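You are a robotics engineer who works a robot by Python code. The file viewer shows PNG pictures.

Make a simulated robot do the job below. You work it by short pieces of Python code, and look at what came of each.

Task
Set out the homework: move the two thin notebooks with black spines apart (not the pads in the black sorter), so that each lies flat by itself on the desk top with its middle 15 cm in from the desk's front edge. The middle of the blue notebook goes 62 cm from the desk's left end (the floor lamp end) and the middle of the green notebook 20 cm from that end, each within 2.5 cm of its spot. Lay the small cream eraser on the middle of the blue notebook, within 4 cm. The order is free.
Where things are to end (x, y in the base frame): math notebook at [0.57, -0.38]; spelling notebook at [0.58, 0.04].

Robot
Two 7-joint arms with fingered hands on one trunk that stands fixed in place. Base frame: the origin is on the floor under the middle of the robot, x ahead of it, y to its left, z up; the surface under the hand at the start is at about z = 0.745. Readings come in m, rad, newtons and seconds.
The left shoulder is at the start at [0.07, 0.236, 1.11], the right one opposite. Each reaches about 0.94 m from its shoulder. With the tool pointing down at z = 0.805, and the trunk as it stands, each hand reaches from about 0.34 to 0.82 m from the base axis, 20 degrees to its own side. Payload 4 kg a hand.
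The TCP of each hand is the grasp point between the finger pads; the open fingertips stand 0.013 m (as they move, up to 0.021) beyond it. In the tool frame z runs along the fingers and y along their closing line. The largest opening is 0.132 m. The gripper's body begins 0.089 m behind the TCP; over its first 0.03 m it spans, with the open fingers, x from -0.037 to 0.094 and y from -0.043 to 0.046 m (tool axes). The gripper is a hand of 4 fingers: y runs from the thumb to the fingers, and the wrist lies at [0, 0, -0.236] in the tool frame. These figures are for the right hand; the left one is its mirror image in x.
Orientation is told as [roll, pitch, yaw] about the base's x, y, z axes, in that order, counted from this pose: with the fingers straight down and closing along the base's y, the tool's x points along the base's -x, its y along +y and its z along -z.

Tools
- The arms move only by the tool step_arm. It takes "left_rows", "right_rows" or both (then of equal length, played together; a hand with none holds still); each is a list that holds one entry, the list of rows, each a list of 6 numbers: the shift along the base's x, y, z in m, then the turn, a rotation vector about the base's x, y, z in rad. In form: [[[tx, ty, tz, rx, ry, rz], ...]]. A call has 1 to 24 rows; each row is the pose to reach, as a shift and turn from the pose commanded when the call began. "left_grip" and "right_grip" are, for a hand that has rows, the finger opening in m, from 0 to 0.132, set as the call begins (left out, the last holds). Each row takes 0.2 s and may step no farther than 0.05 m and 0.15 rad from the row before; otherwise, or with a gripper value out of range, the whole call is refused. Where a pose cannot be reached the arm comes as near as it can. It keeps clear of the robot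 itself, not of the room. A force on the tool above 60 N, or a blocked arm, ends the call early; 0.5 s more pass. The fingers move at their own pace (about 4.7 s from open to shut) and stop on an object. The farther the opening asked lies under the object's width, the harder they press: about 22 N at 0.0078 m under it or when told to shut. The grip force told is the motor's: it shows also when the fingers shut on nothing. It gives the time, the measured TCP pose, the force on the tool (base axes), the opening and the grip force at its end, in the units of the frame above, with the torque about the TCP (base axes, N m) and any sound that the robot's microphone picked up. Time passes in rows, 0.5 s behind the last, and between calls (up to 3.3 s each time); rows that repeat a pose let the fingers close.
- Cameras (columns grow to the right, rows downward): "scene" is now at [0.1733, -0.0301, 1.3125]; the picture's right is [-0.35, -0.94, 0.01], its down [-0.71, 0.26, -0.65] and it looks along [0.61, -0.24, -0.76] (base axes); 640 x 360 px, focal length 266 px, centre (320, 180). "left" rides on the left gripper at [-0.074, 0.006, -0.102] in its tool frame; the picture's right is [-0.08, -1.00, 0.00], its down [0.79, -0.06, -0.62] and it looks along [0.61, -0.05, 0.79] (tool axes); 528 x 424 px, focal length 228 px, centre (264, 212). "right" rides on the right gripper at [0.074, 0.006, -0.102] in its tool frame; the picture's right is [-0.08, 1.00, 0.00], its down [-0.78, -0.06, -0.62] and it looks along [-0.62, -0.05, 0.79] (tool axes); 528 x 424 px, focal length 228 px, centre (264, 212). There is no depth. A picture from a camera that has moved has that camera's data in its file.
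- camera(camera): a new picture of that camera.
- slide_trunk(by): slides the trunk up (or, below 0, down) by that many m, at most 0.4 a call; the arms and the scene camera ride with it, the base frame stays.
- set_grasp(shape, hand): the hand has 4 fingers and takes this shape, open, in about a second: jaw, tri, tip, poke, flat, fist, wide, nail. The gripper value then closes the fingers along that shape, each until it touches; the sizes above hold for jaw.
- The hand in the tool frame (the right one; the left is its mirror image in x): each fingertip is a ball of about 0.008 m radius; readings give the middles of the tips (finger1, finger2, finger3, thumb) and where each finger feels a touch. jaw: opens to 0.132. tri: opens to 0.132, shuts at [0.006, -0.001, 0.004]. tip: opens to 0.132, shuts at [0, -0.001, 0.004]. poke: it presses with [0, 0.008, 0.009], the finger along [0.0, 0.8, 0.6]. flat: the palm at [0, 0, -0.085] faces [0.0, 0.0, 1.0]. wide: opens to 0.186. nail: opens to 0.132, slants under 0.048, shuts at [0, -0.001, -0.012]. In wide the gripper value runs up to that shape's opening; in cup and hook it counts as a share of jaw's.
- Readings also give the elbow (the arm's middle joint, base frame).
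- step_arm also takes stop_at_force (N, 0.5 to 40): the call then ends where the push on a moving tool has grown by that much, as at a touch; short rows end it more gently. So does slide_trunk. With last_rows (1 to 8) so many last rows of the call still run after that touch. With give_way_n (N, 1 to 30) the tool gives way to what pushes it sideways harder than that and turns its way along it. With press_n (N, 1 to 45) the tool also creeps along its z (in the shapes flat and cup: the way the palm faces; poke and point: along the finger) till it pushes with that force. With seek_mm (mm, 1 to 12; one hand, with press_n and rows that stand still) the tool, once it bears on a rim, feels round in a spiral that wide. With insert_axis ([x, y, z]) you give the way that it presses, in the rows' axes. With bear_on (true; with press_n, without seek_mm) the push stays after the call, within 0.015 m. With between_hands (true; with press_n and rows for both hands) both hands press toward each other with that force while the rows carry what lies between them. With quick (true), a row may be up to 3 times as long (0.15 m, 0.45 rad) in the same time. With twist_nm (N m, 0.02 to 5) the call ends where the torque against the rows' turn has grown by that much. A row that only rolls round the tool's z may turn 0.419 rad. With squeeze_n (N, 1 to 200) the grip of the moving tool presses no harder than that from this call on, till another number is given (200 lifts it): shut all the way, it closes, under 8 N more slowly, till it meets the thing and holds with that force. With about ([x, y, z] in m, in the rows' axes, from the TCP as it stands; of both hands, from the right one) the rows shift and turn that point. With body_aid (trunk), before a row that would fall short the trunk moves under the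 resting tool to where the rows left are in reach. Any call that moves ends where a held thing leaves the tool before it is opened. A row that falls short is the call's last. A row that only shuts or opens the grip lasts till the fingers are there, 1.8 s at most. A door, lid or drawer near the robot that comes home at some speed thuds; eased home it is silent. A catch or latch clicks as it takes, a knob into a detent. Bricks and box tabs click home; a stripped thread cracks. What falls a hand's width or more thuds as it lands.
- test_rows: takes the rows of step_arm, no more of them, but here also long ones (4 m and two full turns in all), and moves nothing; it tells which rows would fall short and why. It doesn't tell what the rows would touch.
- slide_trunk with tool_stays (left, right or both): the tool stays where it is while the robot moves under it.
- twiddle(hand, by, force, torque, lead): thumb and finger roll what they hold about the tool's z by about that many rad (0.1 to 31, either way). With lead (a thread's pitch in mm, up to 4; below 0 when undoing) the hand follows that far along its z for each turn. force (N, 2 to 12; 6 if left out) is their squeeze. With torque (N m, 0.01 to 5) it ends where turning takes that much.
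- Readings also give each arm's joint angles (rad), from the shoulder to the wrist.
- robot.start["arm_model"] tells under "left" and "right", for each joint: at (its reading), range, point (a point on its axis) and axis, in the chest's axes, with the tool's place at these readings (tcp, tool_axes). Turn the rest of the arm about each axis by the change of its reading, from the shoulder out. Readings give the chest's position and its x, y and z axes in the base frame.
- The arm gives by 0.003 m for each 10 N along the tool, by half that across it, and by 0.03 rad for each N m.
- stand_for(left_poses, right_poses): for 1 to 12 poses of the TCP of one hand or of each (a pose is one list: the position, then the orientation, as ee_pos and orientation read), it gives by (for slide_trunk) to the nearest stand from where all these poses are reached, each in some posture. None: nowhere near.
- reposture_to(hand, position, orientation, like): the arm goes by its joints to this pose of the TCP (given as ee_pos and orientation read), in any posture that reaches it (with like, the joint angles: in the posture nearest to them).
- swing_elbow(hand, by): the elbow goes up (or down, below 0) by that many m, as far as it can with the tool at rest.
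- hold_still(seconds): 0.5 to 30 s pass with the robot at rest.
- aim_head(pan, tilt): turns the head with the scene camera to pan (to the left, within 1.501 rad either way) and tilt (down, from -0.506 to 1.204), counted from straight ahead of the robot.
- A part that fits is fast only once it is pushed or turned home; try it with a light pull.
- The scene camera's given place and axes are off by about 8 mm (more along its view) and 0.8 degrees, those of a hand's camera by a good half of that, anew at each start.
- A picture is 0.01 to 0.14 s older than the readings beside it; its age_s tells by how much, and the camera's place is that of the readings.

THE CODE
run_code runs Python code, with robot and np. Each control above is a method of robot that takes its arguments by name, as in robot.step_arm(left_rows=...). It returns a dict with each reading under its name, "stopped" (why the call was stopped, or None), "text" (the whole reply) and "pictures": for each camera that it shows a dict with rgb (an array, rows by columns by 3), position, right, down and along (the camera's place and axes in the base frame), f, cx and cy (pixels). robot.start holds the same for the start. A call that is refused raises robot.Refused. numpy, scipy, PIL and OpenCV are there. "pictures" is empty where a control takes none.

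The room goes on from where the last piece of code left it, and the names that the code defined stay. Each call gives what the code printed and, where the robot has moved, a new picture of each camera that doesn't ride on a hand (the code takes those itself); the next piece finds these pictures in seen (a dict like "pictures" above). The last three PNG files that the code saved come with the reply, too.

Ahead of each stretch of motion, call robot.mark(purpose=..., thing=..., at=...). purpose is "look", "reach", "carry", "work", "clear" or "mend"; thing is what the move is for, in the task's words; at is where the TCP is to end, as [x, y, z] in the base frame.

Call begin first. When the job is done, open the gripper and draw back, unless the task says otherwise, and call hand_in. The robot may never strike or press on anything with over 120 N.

Request:
begin()

```text
The code runs in /workdir/runs/start0.
clock: 0.0
left_ee_pos: [0.4876, 0.0632, 1.0381]
left_orientation: [0.005, -0.014, -0.001]
left_contact_force: [-0.3, -0.1, -0.6]
left_ft_torque: [-0.01, -0.02, 0.03]
left_opening: 0.132
left_grip_force: 0.1
left_shape: jaw
left_fingertips: [[-0.0236, 0.074, 0.0051], [0.0, 0.0736, 0.0055], [0.0229, 0.0734, 0.0047], [-0.0003, -0.0766, 0.004]]
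left_joint angles: [2.37, 0.349, -1.791, 1.833, -1.447, 0.689, -1.696]
left_elbow: [0.3075, 0.3248, 1.3469]
right_ee_pos: [0.5261, -0.4176, 0.9879]
right_orientation: [0.0, -0.005, 0.018]
right_contact_force: [-0.6, 0.1, 0.5]
right_ft_torque: [-0.04, 0.02, 0.01]
right_opening: 0.132
right_grip_force: 0.0
right_shape: jaw
right_fingertips: [[0.0238, 0.0742, 0.0044], [0.0001, 0.0746, 0.0058], [-0.0227, 0.0735, 0.0046], [0.0003, -0.075, 0.0035]]
right_joint angles: [-0.374, 2.365, 0.389, 1.763, -1.25, 0.663, 0.613]
right_elbow: [0.1894, -0.4731, 1.3367]
trunk travel left (down, up): [-0.59, 0.35]
chest position: [0.036, 0.0, 1.1149]
chest axes: [[0.9995, -0.0003, -0.0323], [0.0003, 1.0, -0.0001], [0.0323, 0.0001, 0.9995]]
head pan, tilt: [-0.358, 0.827]
at 0 s; pictures: scene
```

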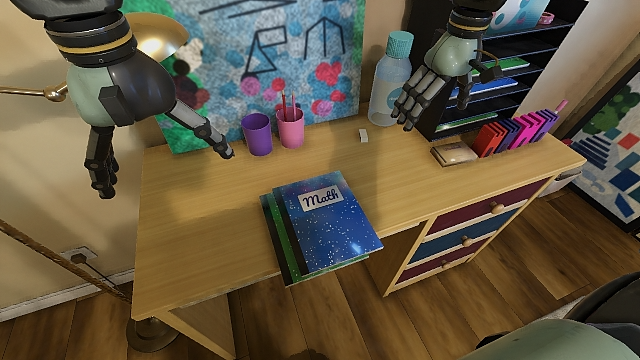

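```python
from PIL import Image
import json
print(robot.start.keys())
print(robot.start['arm_model'])
def save(p,name,scale=1,crop=None):
    im=Image.fromarray(np.asarray(p['rgb']).astype(np.uint8))
    if crop: im=im.crop(crop)
    im=im.resize((int(im.width*scale),int(im.height*scale)),Image.LANCZOS)
    im.save(name)
S=robot.camera(camera='scene')['pictures']['scene']
L=robot.camera(camera='left')['pictures']['left']
R=robot.camera(camera='right')['pictures']['right']
for p in (S,L,R): print({k:v for k,v in p.items() if k!='rgb'})
save(S,'s.png',2.5);save(L,'l.png',2);save(R,'r.png',2)
```

```text
dict_keys(['stopped', 'text', 'clock', 'left_ee_pos', 'left_orientation', 'left_contact_force', 'left_ft_torque', 'left_opening', 'left_grip_force', 'left_shape', 'left_fingertips', 'left_joint angles', 'left_elbow', 'right_ee_pos', 'right_orientation', 'right_contact_force', 'right_ft_torque', 'right_opening', 'right_grip_force', 'right_shape', 'right_fingertips', 'right_joint angles', 'right_elbow', 'trunk travel left (down, up)', 'chest position', 'chest axes', 'head pan, tilt', 'pictures', 'arm_model'])
{'left': {'at': [2.37033, 0.34907, -1.79018, 1.83347, -1.44705, 0.68993, -1.69663], 'range': [[-1.15192, 2.96706], [-0.40143, 2.56563], [-2.56563, 2.56563], [0.03491, 2.51327], [-1.46608, 1.46608], [-2.00713, 2.00713], [-3.00197, 3.00197]], 'point': [[0.0343, 0.1621, -0.0024], [0.0343, 0.2354, -0.0024], [0.1002, 0.271, 0.07], [0.2662, 0.3254, 0.242], [0.3469, 0.0552, 0.2405], [0.4012, 0.0617, 0.1842], [0.4056, 0.062, 0.1294]], 'axis': [[0.0, -1.0, -0.0001], [-0.7392, -0.0001, 0.6735], [-0.6329, -0.342, -0.6946], [0.6713, 0.2045, -0.7124], [-0.7113, -0.0922, -0.6968], [-0.1237, 0.9923, -0.005], [-0.0809, -0.0051, 0.9967]], 'slides': [False, False, False, False, False, False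, False], 'tcp': [0.4203, 0.0629, -0.0514], 'tool_axes': [[-0.9967, 0.0018, -0.0809], [0.0014, 1.0, 0.0052], [0.0809, 0.0051, -0.9967]]}, 'right': {'at': [-0.37367, 2.3644, 0.38938, 1.76348, -1.24948, 0.66392, 0.61209], 'range': [[-1.15192, 2.96706], [-0.40143, 2.56563], [-2.56563, 2.56563], [0.03491, 2.51327], [-1.46608, 1.46608], [-2.00713, 2.00713], [-3.00197, 3.00197]], 'point': [[0.0343, -0.1624, -0.0024], [0.0343, -0.2357, -0.0024], [0.0591, -0.3088, 0.0675], [0.1473, -0.4708, 0.229], [0.4119, -0.3787, 0.1972], [0.4446, -0.4179, 0.1376], [0.4485, -0.418, 0.0827]], 'axis': [[0.0, -1.0, -0.0001], [-0.9423, -0.0001, 0.3348], [0.2387, -0.7014, 0.6716], [-0.1406, 0.6594, 0.7385], [0.4182, -0.6366, 0.648], [0.8071, 0.5877, 0.0565], [0.0705, -0.0009, -0.9975]], 'slides': [False, False, False, False, False, False, False], 'tcp': [0.4613, -0.4181, -0.0982], 'tool_axes': [[-0.9974, -0.0162, -0.0705], [-0.0161, 0.9999, -0.0021], [0.0705, -0.0009, -0.9975]]}}
{'position': array([ 0.1733, -0.0301,  1.3125]), 'right': array([-0.3501, -0.9366,  0.0114]), 'down': array([-0.7106,  0.2577, -0.6547]), 'along': array([ 0.6103, -0.2374, -0.7558]), 'f': 266.5, 'cx': 320.0, 'cy': 180.0, 'age_s': 0.028}
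{'position': array([0.5601, 0.0672, 1.1416]), 'right': array([ 0.0751, -0.9971, -0.0031]), 'down': array([-0.7948, -0.0618,  0.6037]), 'along': array([-0.6021, -0.0429, -0.7973]), 'f': 228.0, 'cx': 264.0, 'cy': 212.0, 'age_s': 0.026}
{'position': array([ 0.4508, -0.4149,  1.0889]), 'right': array([ 0.062 ,  0.9981, -0.0012]), 'down': array([ 0.7816, -0.0477,  0.622 ]), 'along': array([ 0.6207, -0.0395, -0.7831]), 'f': 228.0, 'cx': 264.0, 'cy': 212.0, 'age_s': 0.056}
at 0 s; pictures: s.png, l.png, r.png
```

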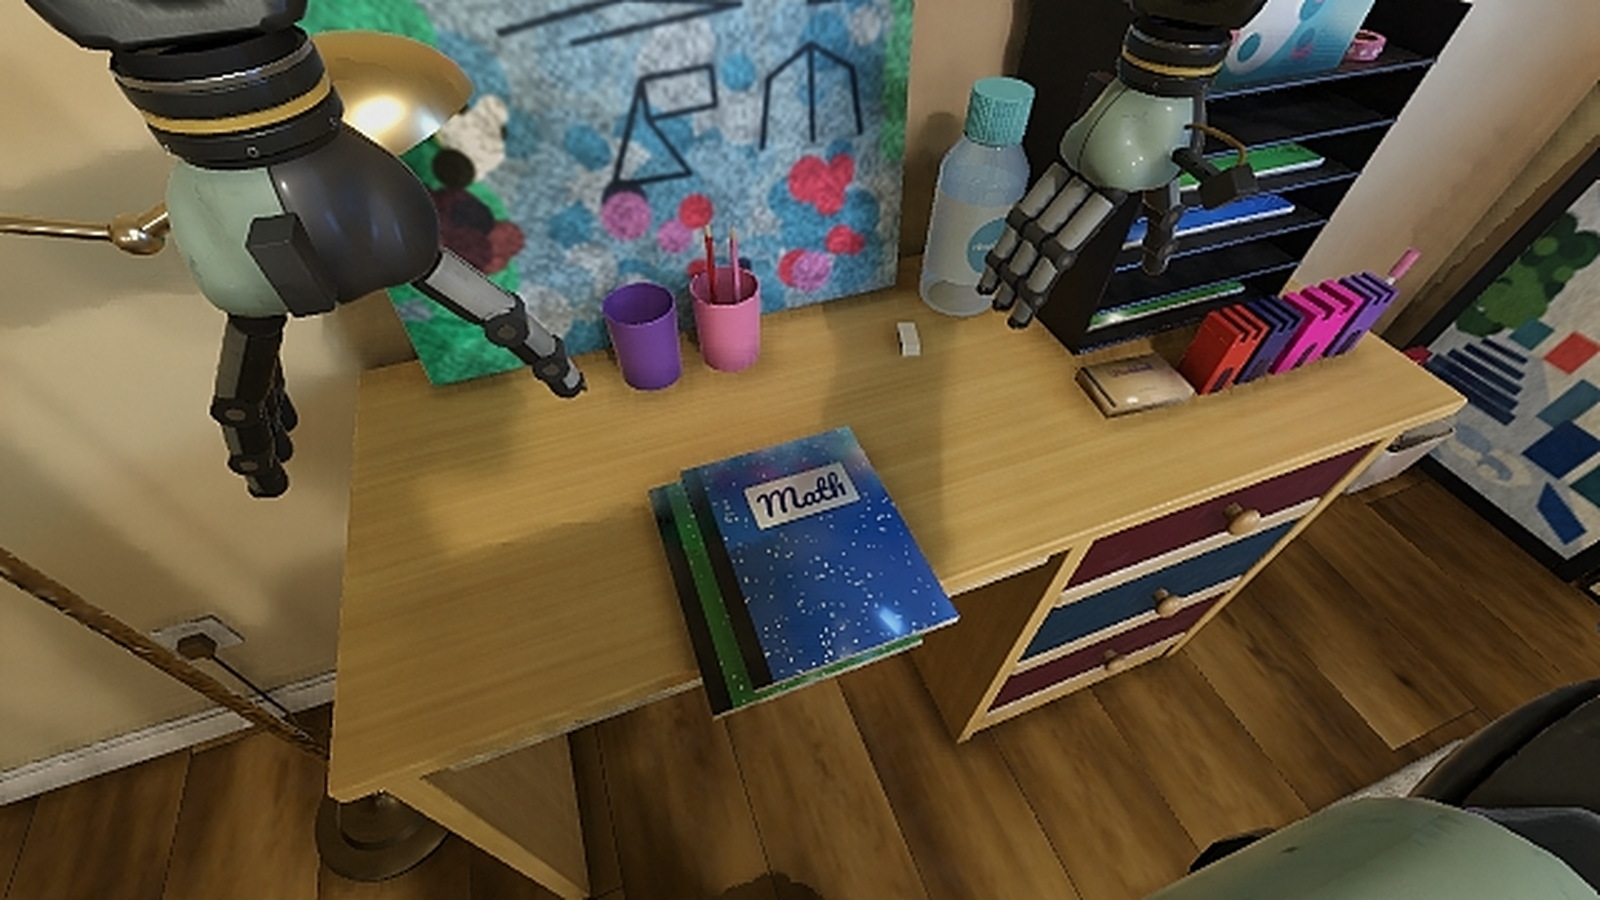

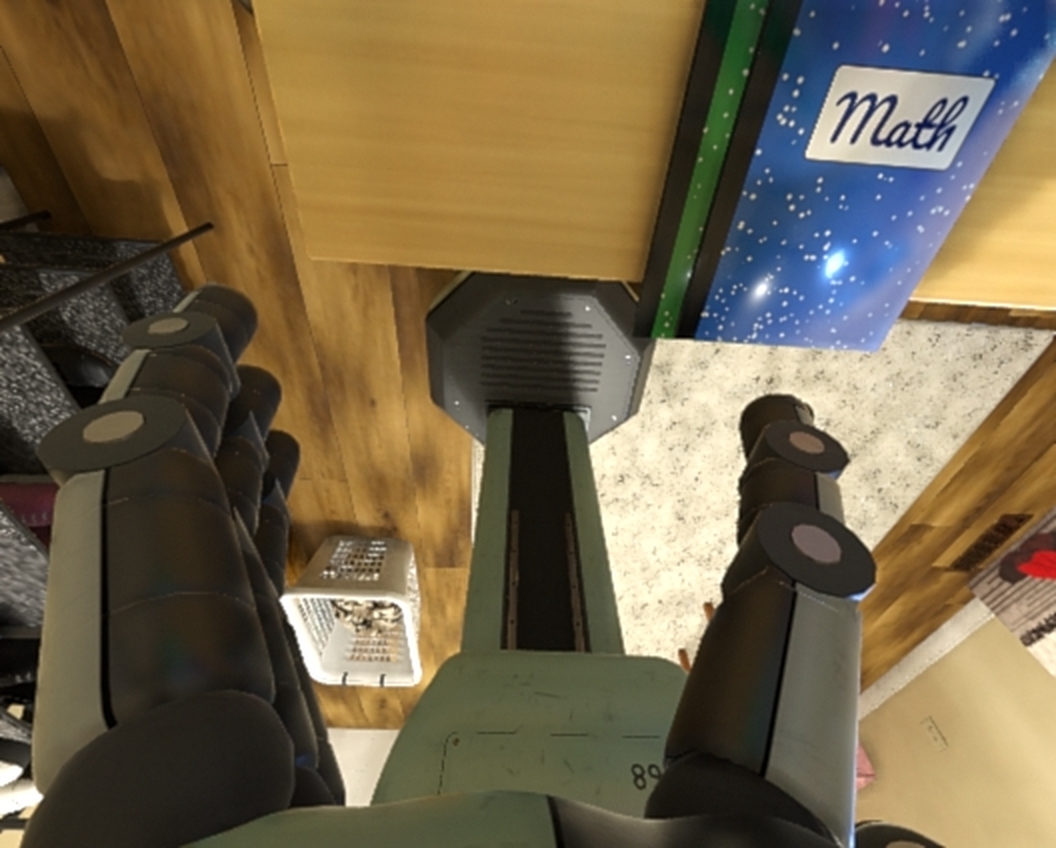

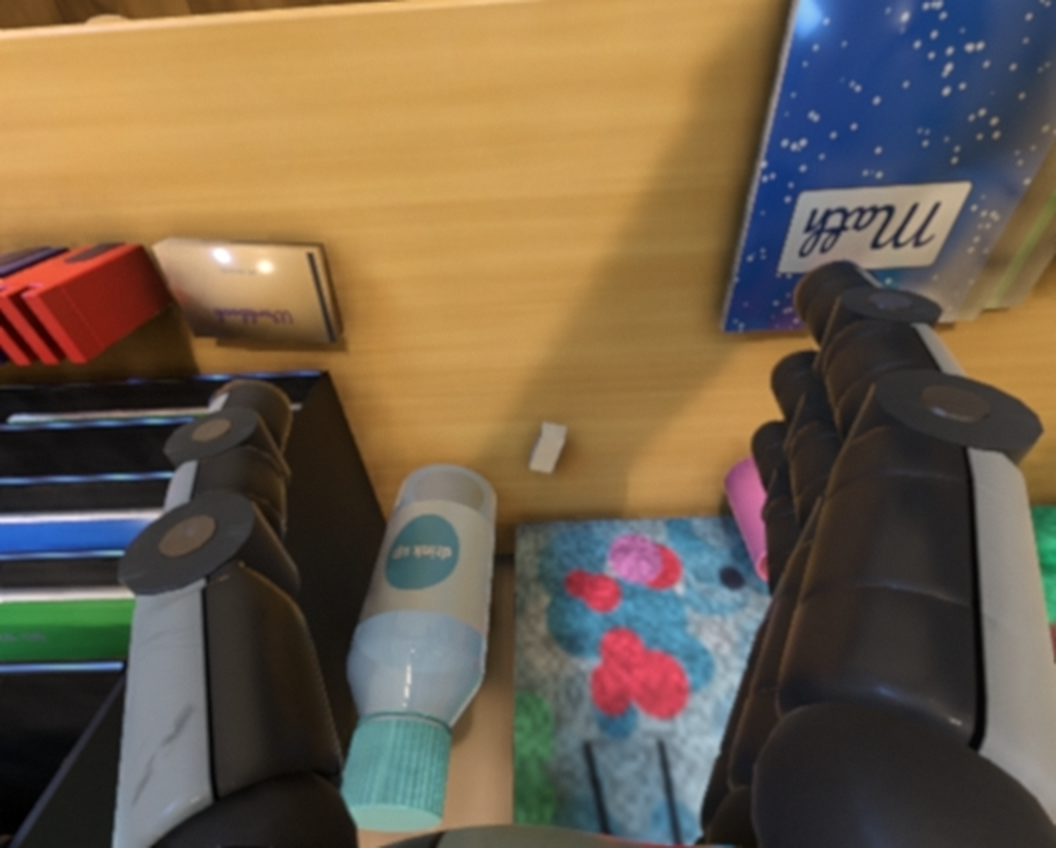

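```python
def ray(p,u,v):
    d=np.array(p['along'])+np.array(p['right'])*(u-p['cx'])/p['f']+np.array(p['down'])*(v-p['cy'])/p['f']
    return np.array(p['position']),d/np.linalg.norm(d)
def onz(p,u,v,z):
    o,d=ray(p,u,v); return o+d*(z-o[2])/d[2]
def proj(p,P):
    d=np.array(P)-p['position']; z=d@p['along']
    return np.array([p['cx']+p['f']*(d@p['right'])/z,p['cy']+p['f']*(d@p['down'])/z])
def tri(*obs):
    A=np.zeros((3,3));b=np.zeros(3)
    for p,u,v in obs:
        o,d=ray(p,u,v);M=np.eye(3)-np.outer(d,d);A+=M;b+=M@o
    X=np.linalg.solve(A,b)
    return X,[np.round(proj(p,X)-[u,v],1) for p,u,v in obs]
S0,L0,R0=S,L,R
save(S,'s.png',8,(245,155,405,300));save(L,'l.png',5,(300,0,528,190));save(R,'r.png',5,(230,90,528,260))
```

```text
at 0 s; pictures: s.png, l.png, r.png
```

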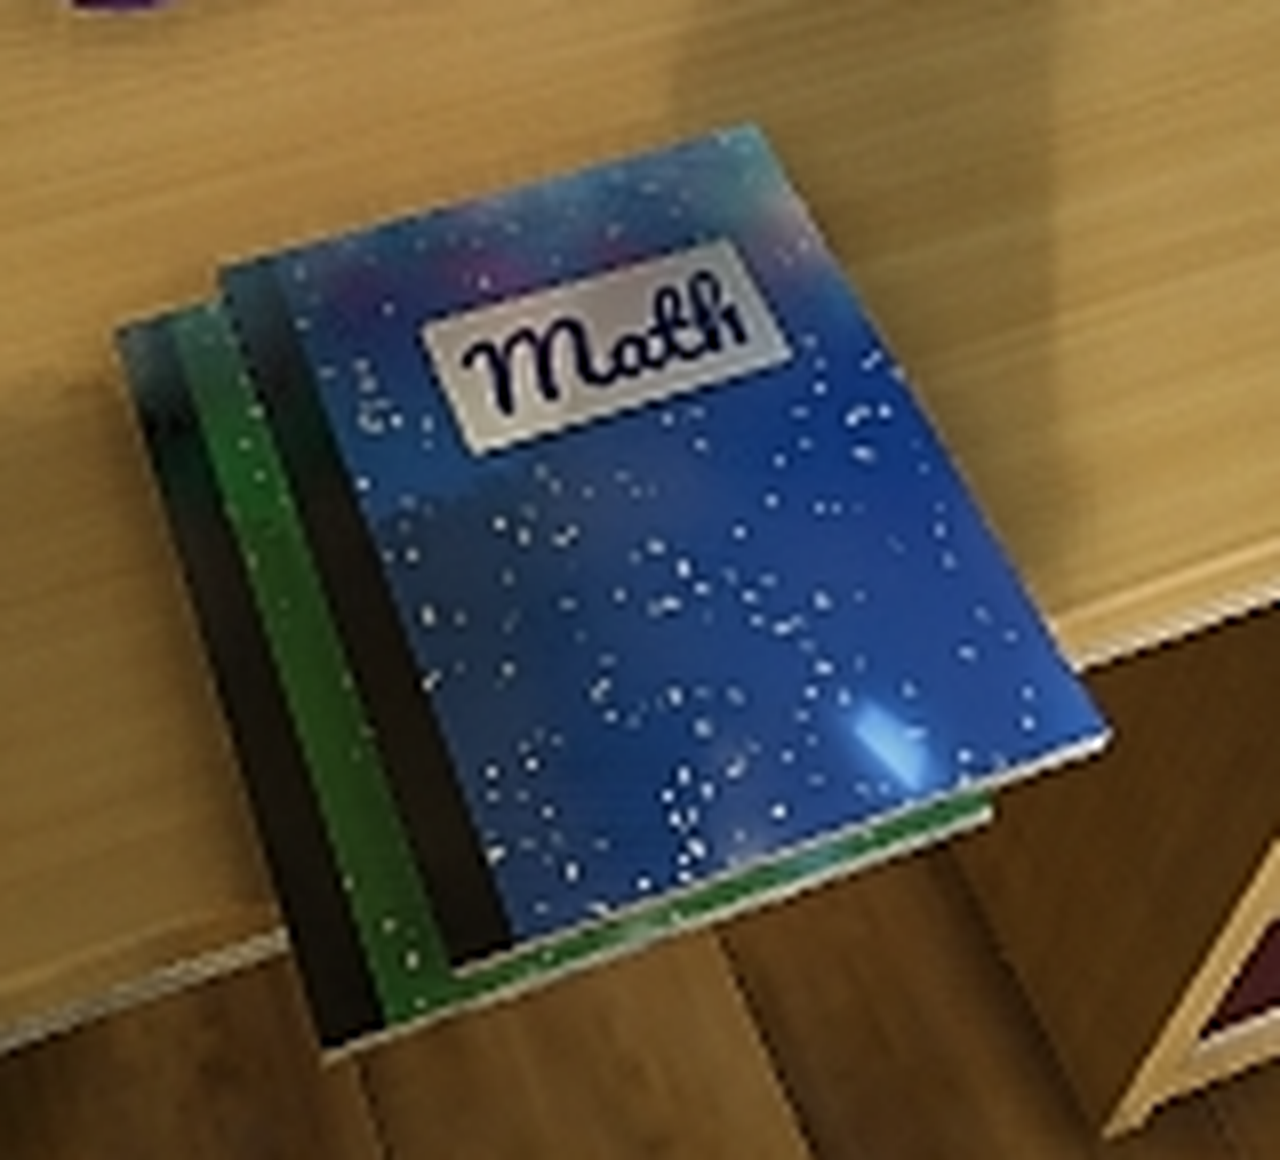

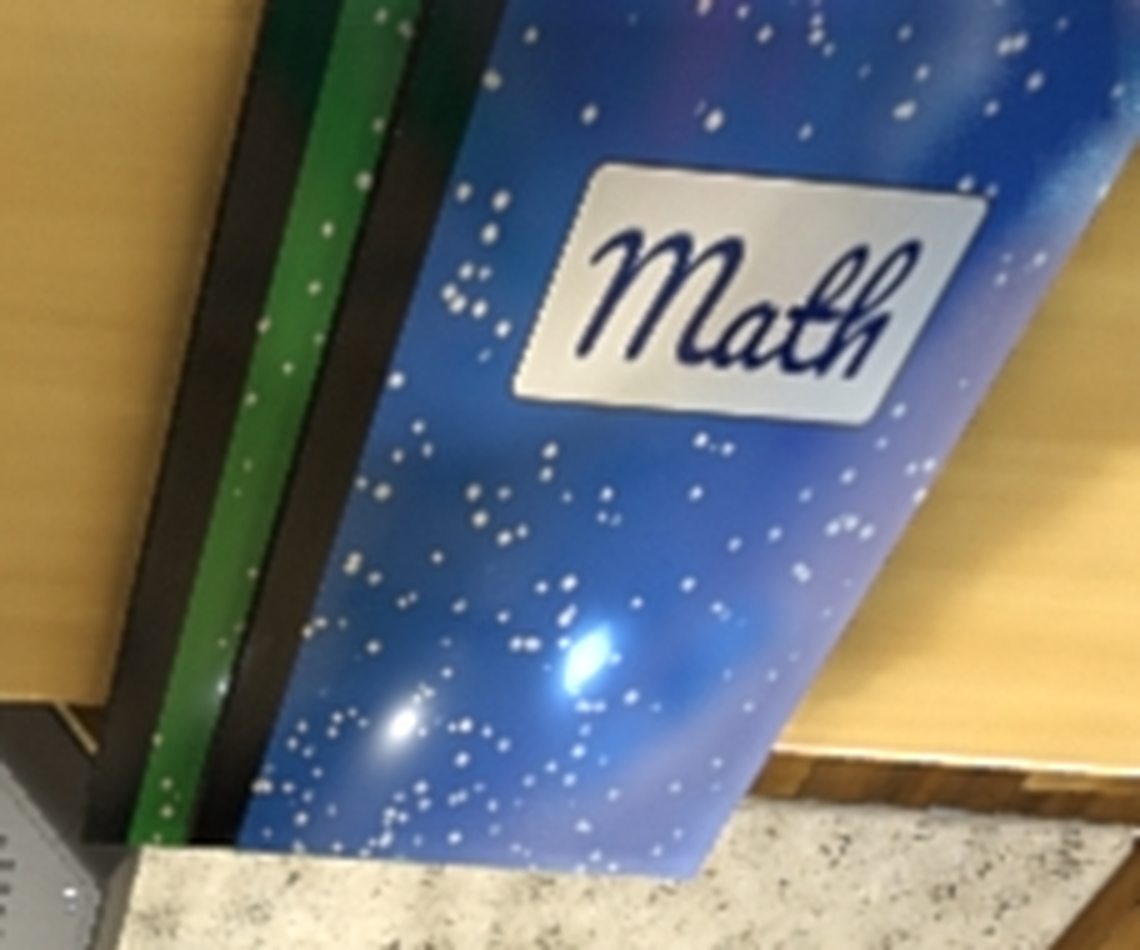

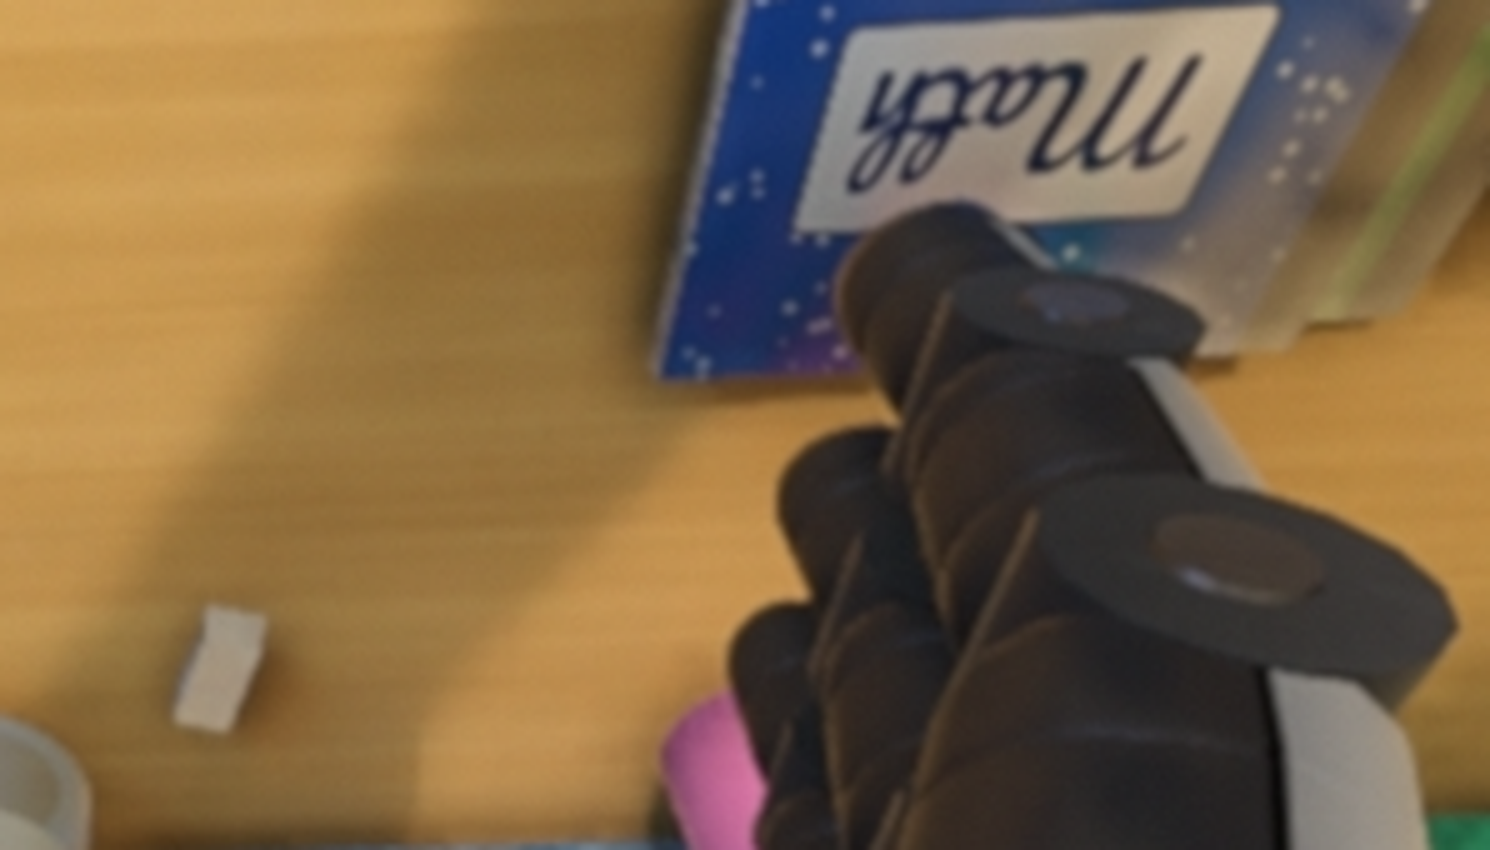

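```python
np.set_printoptions(precision=4,suppress=True)
s=lambda x,y:(S0,245+x/8,155+y/8)
l=lambda x,y:(L0,300+x/5,y/5)
r=lambda x,y:(R0,230+x/5,90+y/5)
print('label TL',tri(s(418,325),l(600,162),r(1180,212)), tri(l(600,162),r(1180,212)))
print('label TR',tri(s(727,237),l(992,198),r(793,235)), tri(l(992,198),r(793,235)))
print('label BR',tri(s(795,355),l(868,425),r(848,28)), tri(l(868,425),r(848,28)))
print('label BL',tri(s(475,458),l(510,395),r(1285,3)), tri(l(510,395),r(1285,3)))
print('blue near right',tri(s(1110,730),l(697,880)))
print('blue near left',tri(s(450,970),l(188,845)))
print('blue far right',tri(s(752,122),r(660,378)))
print('blue far left',tri(s(218,268),r(1300,345)))
for n,o,z in [('bNR',s(1110,730),.757),('bNL',s(450,970),.757),('bFR',s(752,122),.757),('bFL',s(218,268),.757),('gNL',s(323,1050),.751),('gNR',s(992,808),.751),('gFL',s(115,330),.751),
 ('L bNR',l(697,880),.757),('L bNL',l(188,845),.757),('L gNL',l(83,843),.751),('L edge',l(0,700),.745),('L edge',l(780,750),.745),('L edge',l(1140,775),.745),('L corner',(L0,155,129.5),.745),('L leftedge',(L0,126,0),.745),
 ('R bFR',r(660,378),.757),('R bFL',r(1300,345),.757),('R gFL',r(1405,315),.751),('R edge',(R0,0,16),.745),('R edge',(R0,220,0),.745),
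 ('S corner',(S0,132,316),.745),('S corner R',(S0,587,159),.745),('S far corner',(S0,144,148),.745),
 ('er',r(208,604),.757),('er',r(268,614),.757),('er',r(230,735),.757),('er',r(174,722),.757),('S er',(S0,363,134),.757),
 ('wb',(R0,163,122),.76),('wb',(R0,172,172),.76),('wb',(R0,80,120),.76),('S wb',(S0,444,167),.745),('S wb',(S0,430,151),.745),('sorter',(R0,163,186),.745),('bottle',(R0,223,235),.745),('cup',(S0,262,155),.745),('cup',(S0,293,148),.745)]:
    print(n,onz(*o,z))
print(tri((S0,363,134),r(220,668)))
save(S,'s.png',16,(345,115,385,150))
```

```text
label TL (array([ 0.5836, -0.1315,  0.7633]), [array([1.5, 0.6]), array([-1.1, -1.2]), array([1.7, 1.1])]) (array([ 0.5823, -0.134 ,  0.7623]), [array([-0.2,  0.2]), array([-0.1,  0.1])])
label TR (array([ 0.5843, -0.2397,  0.7622]), [array([1.3, 0.7]), array([-0.4, -1.2]), array([1.5, 1.3])]) (array([ 0.5829, -0.2419,  0.761 ]), [array([-0.3,  0.2]), array([-0.1,  0.2])])
label BR (array([ 0.5305, -0.2407,  0.7624]), [array([1.3, 0.9]), array([-0.4, -0.5]), array([1.4, 2.4])]) (array([ 0.5289, -0.2426,  0.7606]), [array([-0.7,  0.7]), array([-0.4,  0.8])])
label BL (array([ 0.5298, -0.1318,  0.7631]), [array([1.1, 0.3]), array([-1.1, -0.3]), array([1. , 1.2])]) (array([ 0.5289, -0.1336,  0.7626]), [array([-0.3,  0.4]), array([-0.4,  0.5])])
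blue near right (array([ 0.3833, -0.2689,  0.7643]), [array([ 0.3, -0.4]), array([-0.7,  0. ])])
blue near left (array([ 0.3829, -0.0758,  0.7652]), [array([ 1. , -0.9]), array([-1.6,  0.2])])
blue far right (array([ 0.6322, -0.268 ,  0.7583]), [array([0.7, 1.1]), array([0.7, 2.2])])
blue far left (array([ 0.6301, -0.0739,  0.7615]), [array([0.5, 0.9]), array([0.4, 1.7])])
bNR [ 0.3855 -0.2711  0.757 ]
bNL [ 0.3849 -0.074   0.757 ]
bFR [ 0.6378 -0.2684  0.757 ]
bFL [ 0.6372 -0.0739  0.757 ]
gNL [ 0.3787 -0.0373  0.751 ]
gNR [ 0.3783 -0.2308  0.751 ]
gFL [ 0.6281 -0.0362  0.751 ]
L bNR [ 0.3801 -0.2767  0.757 ]
L bNL [ 0.3797 -0.0817  0.757 ]
L gNL [ 0.3746 -0.0445  0.751 ]
L edge [ 0.424  -0.0054  0.745 ]
L edge [ 0.4273 -0.289   0.745 ]
L edge [ 0.4282 -0.4253  0.745 ]
L corner [0.4231 0.2456 0.745 ]
L leftedge [0.5868 0.2479 0.745 ]
R bFR [ 0.6289 -0.2693  0.757 ]
R bFL [ 0.6296 -0.0715  0.757 ]
R gFL [ 0.6244 -0.0381  0.751 ]
R edge [ 0.4187 -0.7164  0.745 ]
R edge [ 0.421  -0.4623  0.745 ]
S corner [0.429  0.2567 0.745 ]
S corner R [ 0.4318 -1.0099  0.745 ]
S far corner [0.9415 0.2601 0.745 ]
er [ 0.7119 -0.4174  0.757 ]
er [ 0.718  -0.3953  0.757 ]
er [ 0.7802 -0.4113  0.757 ]
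er [ 0.7715 -0.4336  0.757 ]
S er [ 0.7596 -0.4054  0.757 ]
wb [ 0.5419 -0.563   0.76  ]
wb [ 0.6199 -0.5749  0.76  ]
wb [ 0.5321 -0.6778  0.76  ]
S wb [ 0.554  -0.5717  0.745 ]
S wb [ 0.6267 -0.5744  0.745 ]
sorter [ 0.6539 -0.6068  0.745 ]
bottle [ 0.7795 -0.5218  0.745 ]
cup [ 0.7866 -0.0771  0.745 ]
cup [ 0.7849 -0.1752  0.745 ]
(array([ 0.7643, -0.4128,  0.7435]), [array([0.8, 1.8]), array([0.8, 3.2])])
at 0 s; pictures: s.png
```

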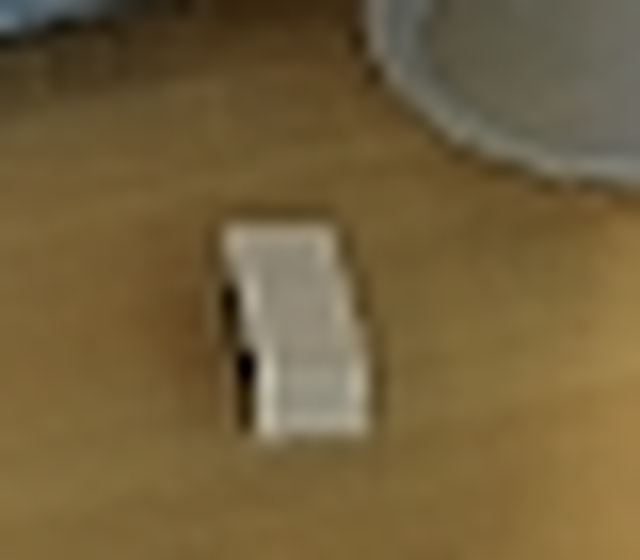

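```python
from scipy.spatial.transform import Rotation as Rot
last=dict(robot.start)
def pose(h): return np.array(last[h+'_ee_pos']),Rot.from_euler('xyz',last[h+'_orientation'])
def ease(t): return t*t*(3-2*t)
def mkrows(h,P,rpy=None,n=10,via=None,hold=0,e=ease):
    p0,R0_=pose(h);P=np.array(P,float)
    rv=np.zeros(3) if rpy is None else (Rot.from_euler('xyz',rpy)*R0_.inv()).as_rotvec()
    rows=[]
    for i in range(1,n+1):
        t=e(i/n)
        if via is None: q=p0+(P-p0)*t
        else:
            pts=[p0]+[np.array(v,float) for v in via]+[P]
            while len(pts)>1: pts=[a+(b-a)*t for a,b in zip(pts,pts[1:])]
            q=pts[0]
        rows.append([float(x) for x in np.r_[q-p0,rv*t]])
    return [rows+[rows[-1]]*hold]
def show(o,hands=('left','right')):
    print('t',o.get('clock'),'stopped:',o['stopped'])
    for k,v in o.items():
        if k in('text','pictures','stopped','clock','arm_model','chest axes','head pan, tilt','trunk travel left (down, up)'): continue
        if k.startswith('left') and 'left' not in hands: continue
        if k.startswith('right') and 'right' not in hands: continue
        print(' ',k,v)
def step(**kw):
    o=robot.step_arm(**kw);last.update(o)
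    show(o,[h for h in('left','right') if h+'_rows' in kw]);return o
o=robot.test_rows(left_rows=mkrows('left',[0.533,-0.057,0.766],[-0.15,0,0],16),right_rows=mkrows('right',[0.512,-0.19,0.78],[0,0,0],16))
print(o['text'])
o=robot.test_rows(left_rows=mkrows('left',[0.533,-0.057,0.766],[0,0,0],16),right_rows=mkrows('right',[0.512,-0.19,0.78],[0,0,0],16))
print(o['text'])
print(robot.stand_for(left_poses=[[0.533,-0.057,0.766,-0.15,0,0],[0.61,0.125,0.766,-0.15,0,0]],right_poses=[[0.512,-0.19,0.78,0,0,0],[0.58,-0.41,0.77,0,0,0],[0.75,-0.414,0.76,0,0,-0.26]])['text'])
```

```text
every row is in reach
left fingertips at the last pose, as now bent (base frame): [[0.555, 0.016, 0.749], [0.532, 0.016, 0.749], [0.509, 0.016, 0.749], [0.532, -0.132, 0.772]]
right fingertips at the last pose, as now bent (base frame): [[0.487, -0.116, 0.774], [0.51, -0.116, 0.774], [0.533, -0.116, 0.774], [0.51, -0.265, 0.776]]
every row is in reach
left fingertips at the last pose, as now bent (base frame): [[0.555, 0.018, 0.76], [0.532, 0.018, 0.76], [0.509, 0.018, 0.76], [0.532, -0.132, 0.761]]
right fingertips at the last pose, as now bent (base frame): [[0.487, -0.116, 0.774], [0.51, -0.116, 0.774], [0.533, -0.116, 0.774], [0.51, -0.265, 0.776]]
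by: None
at 0 s; pictures: scene
```

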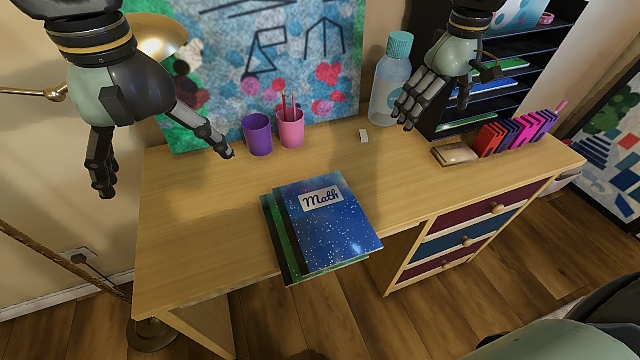

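```python
for p in [[0.533,-0.057,0.766,-0.15,0,0],[0.61,0.125,0.766,-0.15,0,0],[0.533,-0.057,0.766,0,0,0],[0.61,0.125,0.766,0,0,0]]:
    print('L',p,robot.stand_for(left_poses=[p])['text'])
for p in [[0.512,-0.19,0.78,0,0,0],[0.58,-0.41,0.77,0,0,0],[0.75,-0.414,0.76,0,0,-0.26],[0.75,-0.414,0.76,0,-0.2,-0.26]]:
    print('R',p,robot.stand_for(right_poses=[p])['text'])
def chain(h,wps):
    p0,R0_=pose(h)
    return [[[float(x) for x in np.r_[np.array(w[:3])-p0,(Rot.from_euler('xyz',w[3:])*R0_.inv()).as_rotvec()]] for w in wps]]
print(robot.test_rows(right_rows=chain('right',[[0.512,-0.19,0.78,0,0,0],[0.58,-0.41,0.77,0,0,0],[0.66,-0.41,0.83,0,0,-0.1],[0.75,-0.414,0.80,0,0,-0.26],[0.75,-0.414,0.76,0,0,-0.26]]))['text'])
print(robot.test_rows(left_rows=chain('left',[[0.533,-0.057,0.766,-0.1,0,0],[0.61,0.125,0.766,-0.1,0,0]]))['text'])
```

```text
L [0.533, -0.057, 0.766, -0.15, 0, 0] by: 0.0
L [0.61, 0.125, 0.766, -0.15, 0, 0] by: 0.0
L [0.533, -0.057, 0.766, 0, 0, 0] by: 0.0
L [0.61, 0.125, 0.766, 0, 0, 0] by: 0.0
R [0.512, -0.19, 0.78, 0, 0, 0] by: 0.0
R [0.58, -0.41, 0.77, 0, 0, 0] by: 0.0
R [0.75, -0.414, 0.76, 0, 0, -0.26] by: None
R [0.75, -0.414, 0.76, 0, -0.2, -0.26] by: -0.1
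right hand would fall short: row 1, 3, 4, 5 (row 1: joint 1, 2 at its end (1 is at the shoulder); short by 0.008 m and 0.0 rad; another posture of the arm reaches the last pose; with body_aid the robot looks for a place from which the rows are in reach)
right fingertips at the last pose, as now bent (base frame): [[0.745, -0.336, 0.754], [0.767, -0.342, 0.754], [0.789, -0.348, 0.754], [0.729, -0.486, 0.756]]
every row is in reach
left fingertips at the last pose, as now bent (base frame): [[0.632, 0.199, 0.753], [0.609, 0.199, 0.752], [0.586, 0.199, 0.752], [0.609, 0.05, 0.768]]
at 0 s; pictures: scene
```

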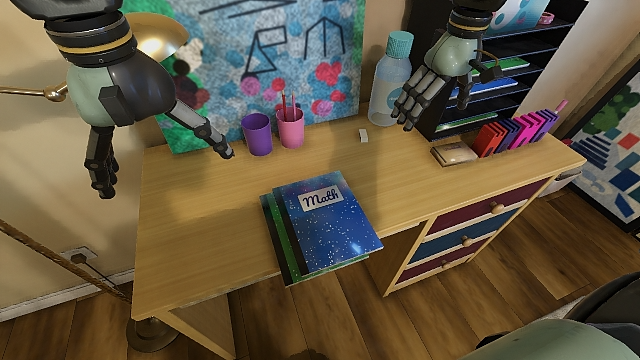

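```python
def dense(h,wps,ns):
    p0,R0_=pose(h);cur=np.r_[p0,last[h+'_orientation']];out=[]
    for w,n in zip(wps,ns):
        w=np.array(w,float)
        for i in range(1,n+1): out.append(cur+(w-cur)*i/n)
        cur=w
    return chain(h,out)
for pit in (-0.3,-0.4,-0.5,-0.6):
    print(pit,robot.stand_for(right_poses=[[0.75,-0.414,0.76,0,pit,-0.26],[0.75,-0.414,0.81,0,pit,-0.26],[0.575,-0.378,0.77,0,pit,-0.26]])['text'])
    print(robot.test_rows(right_rows=dense('right',[[0.512,-0.19,0.78,0,0,0],[0.58,-0.41,0.77,0,0,0],[0.64,-0.41,0.83,0,pit/2,-0.1],[0.74,-0.414,0.80,0,pit,-0.26],[0.75,-0.414,0.76,0,pit,-0.26],[0.68,-0.40,0.81,0,pit,-0.26],[0.575,-0.378,0.77,0,pit,-0.26]],[7,5,3,3,1,2,3]))['text'])
AM=robot.start['arm_model']
def fk(h,q):
    m=AM[h];T=np.eye(4);pts=[]
    for a,p,ax,qq in zip(m['at'],m['point'],m['axis'],q):
        pts.append((T@np.r_[p,1])[:3])
        Rm=Rot.from_rotvec(np.array(ax)/np.linalg.norm(ax)*(qq-a)).as_matrix();X=np.eye(4);X[:3,:3]=Rm;X[:3,3]=np.array(p)-Rm@p;T=T@X
    C=np.array(last['chest axes']).T;c=np.array(last['chest position'])
    return c+C@(T@np.r_[m['tcp'],1])[:3],C@T[:3,:3]@np.array(m['tool_axes']).T,[c+C@p for p in pts]
print(fk('right',last['right_joint angles']))
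```

```text
-0.3 by: -0.1
right hand would fall short: row 7, 18, 19, 20 (row 7: joint 1, 2 at its end (1 is at the shoulder); short by 0.008 m and 0.0 rad; another posture of the arm reaches the last pose; with body_aid the robot looks for a place from which the rows are in reach)
right fingertips at the last pose, as now bent (base frame): [[0.572, -0.301, 0.758], [0.594, -0.307, 0.765], [0.615, -0.312, 0.772], [0.555, -0.451, 0.766]]
-0.4 by: -0.1
right hand would fall short: row 7, 19 (row 7: joint 1, 2 at its end (1 is at the shoulder); short by 0.008 m and 0.0 rad; another posture of the arm reaches the last pose; with body_aid the robot looks for a place from which the rows are in reach)
right fingertips at the last pose, as now bent (base frame): [[0.574, -0.301, 0.756], [0.594, -0.307, 0.765], [0.614, -0.312, 0.774], [0.555, -0.451, 0.766]]
-0.5 by: -0.1
right hand would fall short: row 7, 19 (row 7: joint 1, 2 at its end (1 is at the shoulder); short by 0.008 m and 0.0 rad; another posture of the arm reaches the last pose; with body_aid the robot looks for a place from which the rows are in reach)
right fingertips at the last pose, as now bent (base frame): [[0.575, -0.302, 0.754], [0.594, -0.307, 0.765], [0.614, -0.312, 0.776], [0.556, -0.451, 0.766]]
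-0.6 by: -0.1
right hand would fall short: row 7, 19 (row 7: joint 1, 2 at its end (1 is at the shoulder); short by 0.008 m and 0.0 rad; another posture of the arm reaches the last pose; with body_aid the robot looks for a place from which the rows are in reach)
right fingertips at the last pose, as now bent (base frame): [[0.577, -0.302, 0.752], [0.595, -0.307, 0.765], [0.613, -0.312, 0.778], [0.556, -0.451, 0.766]]
(array([ 0.4938, -0.4187,  1.0019]), array([[-0.9992, -0.0142,  0.0382],
       [-0.0143,  0.9999, -0.0026],
       [-0.0382, -0.0032, -0.9993]]), [array([ 0.0702, -0.1624,  1.1114]), array([ 0.0701, -0.2357,  1.1114]), array([ 0.0972, -0.3088,  1.1805]), array([ 0.1906, -0.4707,  1.3392]), array([ 0.4541, -0.3788,  1.2987]), array([ 0.4848, -0.4181,  1.2381]), array([ 0.4869, -0.4183,  1.1831])])
at 0 s; pictures: scene
```

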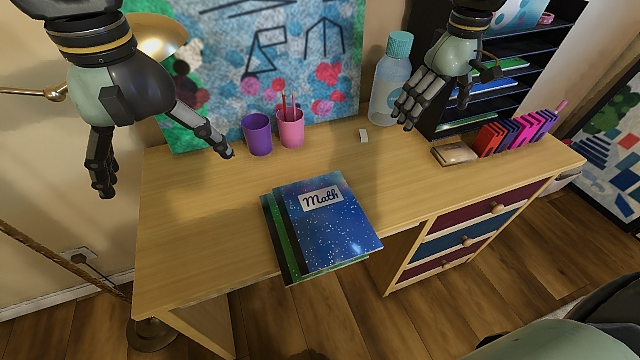

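```python
def up(w,dz): return [[a[0],a[1],a[2]+dz]+list(a[3:]) for a in w]
for dz in (0.08,0.1,0.13,0.16):
  for pit in (-0.15,-0.25,-0.35):
    t=robot.test_rows(right_rows=dense('right',up([[0.512,-0.19,0.775,0,0,0],[0.58,-0.41,0.765,0,0,0],[0.64,-0.41,0.83,0,pit/2,-0.1],[0.74,-0.414,0.80,0,pit,-0.26],[0.755,-0.414,0.76,0,pit,-0.26],[0.68,-0.40,0.81,0,pit,-0.26],[0.575,-0.378,0.77,0,pit,-0.26]],dz),[7,5,3,3,1,2,3]))['text']
    print(dz,pit,t.split('\n')[0])
  print(robot.test_rows(left_rows=dense('left',up([[0.533,-0.057,0.76,-0.1,0,0],[0.61,0.135,0.76,-0.1,0,0],[0.55,0.16,0.9,0,0,0]],dz),[8,8,6]))['text'].split('\n')[0])
  print(robot.test_rows(left_rows=mkrows('left',[0.533,-0.057,0.76+dz],[-0.1,0,0],16),right_rows=mkrows('right',[0.512,-0.19,0.775+dz],[0,0,0],16))['text'].split('\n')[0])
```

```text
0.08 -0.15 right hand would fall short: row 17, 18, 19, 20 (row 17: joint 1, 2 at its end (1 is at the shoulder); short by 0.025 m and 0.035 rad; another posture of the arm reaches the last pose; with body_aid the robot looks for a place from which the rows are in reach)
0.08 -0.25 right hand would fall short: row 18, 19 (row 18: joint 1, 2 at its end (1 is at the shoulder); short by 0.025 m and 0.035 rad; another posture of the arm reaches the last pose; with body_aid the robot looks for a place from which the rows are in reach)
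0.08 -0.35 right hand would fall short: row 19 (row 19: joint 1, 2 at its end (1 is at the shoulder); short by 0.022 m and 0.0 rad; another posture of the arm reaches the last pose; with body_aid the robot looks for a place from which the rows are in reach)
every row is in reach
every row is in reach
0.1 -0.15 right hand would fall short: row 17, 18, 19, 20 (row 17: joint 1, 2 at its end (1 is at the shoulder); short by 0.026 m and 0.035 rad; another posture of the arm reaches the last pose; with body_aid the robot looks for a place from which the rows are in reach)
0.1 -0.25 right hand would fall short: row 18, 19 (row 18: joint 1, 2 at its end (1 is at the shoulder); short by 0.025 m and 0.035 rad; another posture of the arm reaches the last pose; with body_aid the robot looks for a place from which the rows are in reach)
0.1 -0.35 right hand would fall short: row 19 (row 19: joint 1, 2 at its end (1 is at the shoulder); short by 0.018 m and 0.0 rad; another posture of the arm reaches the last pose; with body_aid the robot looks for a place from which the rows are in reach)
every row is in reach
every row is in reach
0.13 -0.15 right hand would fall short: row 17, 18, 19, 20 (row 17: joint 2, 5 at its end (1 is at the shoulder); short by 0.038 m and 0.052 rad; another posture of the arm reaches the last pose; with body_aid the robot looks for a place from which the rows are in reach)
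0.13 -0.25 right hand would fall short: row 18, 19 (row 18: joint 1, 2 at its end (1 is at the shoulder); short by 0.032 m and 0.052 rad; another posture of the arm reaches the last pose; with body_aid the robot looks for a place from which the rows are in reach)
0.13 -0.35 right hand would fall short: row 19 (row 19: joint 1, 2 at its end (1 is at the shoulder); short by 0.011 m and 0.0 rad; another posture of the arm reaches the last pose; with body_aid the robot looks for a place from which the rows are in reach)
every row is in reach
every row is in reach
0.16 -0.15 right hand would fall short: row 16, 17, 18, 19, 20 (row 16: joint 2, 5 at its end (1 is at the shoulder); short by 0.025 m and 0.035 rad; another posture of the arm reaches the last pose; with body_aid the robot looks for a place from which the rows are in reach)
0.16 -0.25 right hand would fall short: row 17, 18, 19 (row 17: joint 2, 5 at its end (1 is at the shoulder); short by 0.013 m and 0.017 rad; another posture of the arm reaches the last pose; with body_aid the robot looks for a place from which the rows are in reach)
0.16 -0.35 right hand would fall short: row 19 (row 19: joint 1, 2 at its end (1 is at the shoulder); short by 0.011 m and 0.0 rad; another posture of the arm reaches the last pose; with body_aid the robot looks for a place from which the rows are in reach)
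every row is in reach
every row is in reach
at 0 s; pictures: scene
```

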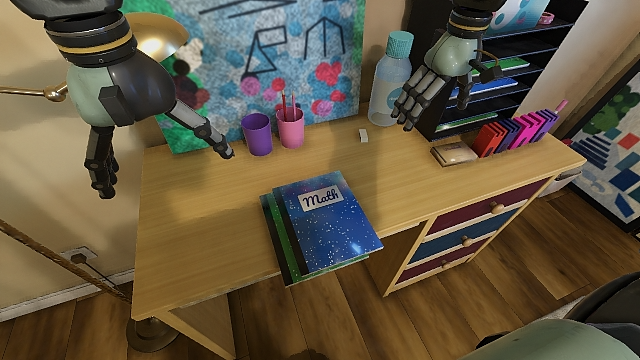

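```python
from scipy.optimize import least_squares
C=np.array(robot.start['chest axes']).T;c=np.array(robot.start['chest position'])
RB=np.diag([-1.,1,-1])
def fk(h,q,dz=0):
    m=AM[h];T=np.eye(4);pts=[]
    for a,p,ax,qq in zip(m['at'],m['point'],m['axis'],q):
        pts.append((T@np.r_[p,1])[:3])
        Rm=Rot.from_rotvec(np.array(ax)/np.linalg.norm(ax)*(qq-a)).as_matrix();X=np.eye(4);X[:3,:3]=Rm;X[:3,3]=np.array(p)-Rm@p;T=T@X
    C2=C@C; c2=np.array(robot.start[h+'_ee_pos'])-C2@m['tcp']+[0,0,dz]
    return c2+C2@(T@np.r_[m['tcp'],1])[:3],C2@T[:3,:3]@np.array(m['tool_axes']).T,[c2+C2@p for p in pts]
print(fk('right',last['right_joint angles']));print(fk('left',last['left_joint angles']))
def ik(h,w,q0,dz=0):
    Rt=Rot.from_euler('xyz',w[3:]).as_matrix()@RB;rg=np.array(AM[h]['range'])
    def f(q):
        p,Rm,_=fk(h,q,dz);return np.r_[p-w[:3],0.3*Rot.from_matrix(Rm@Rt.T).as_rotvec(),0.002*(q-q0)]
    r_=least_squares(f,np.clip(q0,rg[:,0]+.021,rg[:,1]-.021),bounds=(rg[:,0]+.02,rg[:,1]-.02))
    return r_.x,np.linalg.norm(r_.fun[:6])
q0=np.array(last['right_joint angles'])
for dz in (0,-0.1,-0.15,-0.2):
    for w in ([0.512,-0.19,0.775,0,0,0],[0.58,-0.41,0.765,0,0,0],[0.755,-0.414,0.76,0,-0.3,-0.26],[0.755,-0.414,0.76,0,-0.45,-0.26],[0.755,-0.414,0.76,0,-0.6,-0.26]):
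        q,e=ik('right',np.array(w),q0,dz);print(dz,w,q.round(2),round(e,4),fk('right',q,dz)[2][3])
for dz in (0.12,0.15,0.18,0.21):
  for pit in (-0.4,-0.5,-0.6):
    t=robot.test_rows(right_rows=dense('right',up([[0.512,-0.19,0.775,0,0,0],[0.58,-0.41,0.765,0,0,0],[0.64,-0.41,0.83,0,pit/2,-0.1],[0.73,-0.414,0.80,0,pit,-0.26],[0.755,-0.414,0.76,0,pit,-0.26],[0.68,-0.40,0.81,0,pit,-0.26],[0.575,-0.378,0.77,0,pit,-0.26]],dz),[7,5,3,3,1,2,3]))['text']
    print(dz,pit,t.split('\n')[0][:150])
```

```text
(array([ 0.5262, -0.418 ,  0.9879]), array([[-0.9999, -0.014 ,  0.0059],
       [-0.014 ,  0.9999, -0.0027],
       [-0.0059, -0.0029, -1.    ]]), [array([ 0.1063, -0.1616,  1.111 ]), array([ 0.1063, -0.2349,  1.111 ]), array([ 0.1355, -0.308 ,  1.1792]), array([ 0.234 , -0.4699,  1.3348]), array([ 0.496 , -0.3781,  1.2858]), array([ 0.5247, -0.4174,  1.2243]), array([ 0.5251, -0.4176,  1.1692])])
(array([0.488 , 0.0634, 1.0379]), array([[-0.9999,  0.0009,  0.0168],
       [ 0.001 ,  1.    ,  0.0053],
       [-0.0168,  0.0053, -0.9999]]), [array([0.1056, 0.1626, 1.1119]), array([0.1057, 0.2359, 1.1119]), array([0.1761, 0.2715, 1.1799]), array([0.353 , 0.3258, 1.3407]), array([0.4335, 0.0557, 1.3339]), array([0.484 , 0.0622, 1.2742]), array([0.4849, 0.0625, 1.2192])])
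0 [0.512, -0.19, 0.775, 0, 0, 0] [-1.1   2.55  0.9   2.   -1.05  0.16  1.32] 0.0 [ 0.3875 -0.4097  1.2204]
0 [0.58, -0.41, 0.765, 0, 0, 0] [-0.95  2.38  0.45  1.62 -0.87  0.38  0.76] 0.0 [ 0.3386 -0.4656  1.231 ]
0 [0.755, -0.414, 0.76, 0, -0.3, -0.26] [-1.13  2.55  0.49  1.27 -0.61  0.28  1.04] 0.0195 [ 0.3887 -0.4179  1.2025]
0 [0.755, -0.414, 0.76, 0, -0.45, -0.26] [-1.13  2.55  0.46  1.34 -0.53  0.11  1.1 ] 0.0018 [ 0.3884 -0.4185  1.202 ]
0 [0.755, -0.414, 0.76, 0, -0.6, -0.26] [-1.13  2.47  0.49  1.46 -0.49 -0.13  1.08] 0.0 [ 0.3758 -0.4387  1.1971]
-0.1 [0.512, -0.19, 0.775, 0, 0, 0] [-0.85  2.55  0.9   2.04 -1.11  0.39  1.34] 0.0 [ 0.3507 -0.4097  1.1879]
-0.1 [0.58, -0.41, 0.765, 0, 0, 0] [-0.73  2.39  0.44  1.65 -1.02  0.52  0.71] 0.0 [ 0.3087 -0.4621  1.1813]
-0.1 [0.755, -0.414, 0.76, 0, -0.3, -0.26] [-1.07  2.55  0.68  1.15 -0.93  0.37  0.87] 0.0 [ 0.3833 -0.4137  1.1246]
-0.1 [0.755, -0.414, 0.76, 0, -0.45, -0.26] [-0.97  2.49  0.57  1.38 -0.76  0.18  1.01] 0.0 [ 0.3613 -0.4327  1.1431]
-0.1 [0.755, -0.414, 0.76, 0, -0.6, -0.26] [-0.93  2.42  0.55  1.53 -0.68 -0.05  1.04] 0.0 [ 0.3444 -0.4526  1.1433]
-0.15 [0.512, -0.19, 0.775, 0, 0, 0] [-0.75  2.55  0.93  2.02 -1.16  0.51  1.32] 0.0 [ 0.3318 -0.4092  1.1619]
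-0.15 [0.58, -0.41, 0.765, 0, 0, 0] [-0.64  2.42  0.44  1.63 -1.1   0.6   0.68] 0.0 [ 0.2962 -0.4547  1.154 ]
-0.15 [0.755, -0.414, 0.76, 0, -0.3, -0.26] [-1.02  2.55  0.75  1.11 -1.06  0.4   0.8 ] 0.0001 [ 0.3773 -0.4124  1.0901]
-0.15 [0.755, -0.414, 0.76, 0, -0.45, -0.26] [-0.88  2.5   0.57  1.37 -0.82  0.25  0.99] 0.0 [ 0.3504 -0.4292  1.1168]
-0.15 [0.755, -0.414, 0.76, 0, -0.6, -0.26] [-0.84  2.42  0.56  1.53 -0.74  0.02  1.04] 0.0 [ 0.3314 -0.451   1.1168]
-0.2 [0.512, -0.19, 0.775, 0, 0, 0] [-0.68  2.55  0.99  1.97 -1.26  0.61  1.26] 0.0 [ 0.3173 -0.4083  1.1279]
-0.2 [0.58, -0.41, 0.765, 0, 0, 0] [-0.56  2.46  0.43  1.58 -1.17  0.7   0.62] 0.0 [ 0.2861 -0.4426  1.1258]
-0.2 [0.755, -0.414, 0.76, 0, -0.3, -0.26] [-1.03  2.55  0.93  0.99 -1.26  0.36  0.65] 0.0002 [ 0.3781 -0.4092  1.0428]
-0.2 [0.755, -0.414, 0.76, 0, -0.45, -0.26] [-0.8   2.52  0.57  1.34 -0.88  0.33  0.97] 0.0 [ 0.3409 -0.4222  1.0884]
-0.2 [0.755, -0.414, 0.76, 0, -0.6, -0.26] [-0.75  2.44  0.56  1.52 -0.81  0.1   1.02] 0.0 [ 0.3196 -0.4463  1.0882]
0.12 -0.4 every row is in reach
0.12 -0.5 every row is in reach
0.12 -0.6 every row is in reach
0.15 -0.4 every row is in reach
0.15 -0.5 every row is in reach
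0.15 -0.6 every row is in reach
0.18 -0.4 every row is in reach
0.18 -0.5 every row is in reach
0.18 -0.6 every row is in reach
0.21 -0.4 every row is in reach
0.21 -0.5 every row is in reach
0.21 -0.6 every row is in reach
at 0 s; pictures: scene
```

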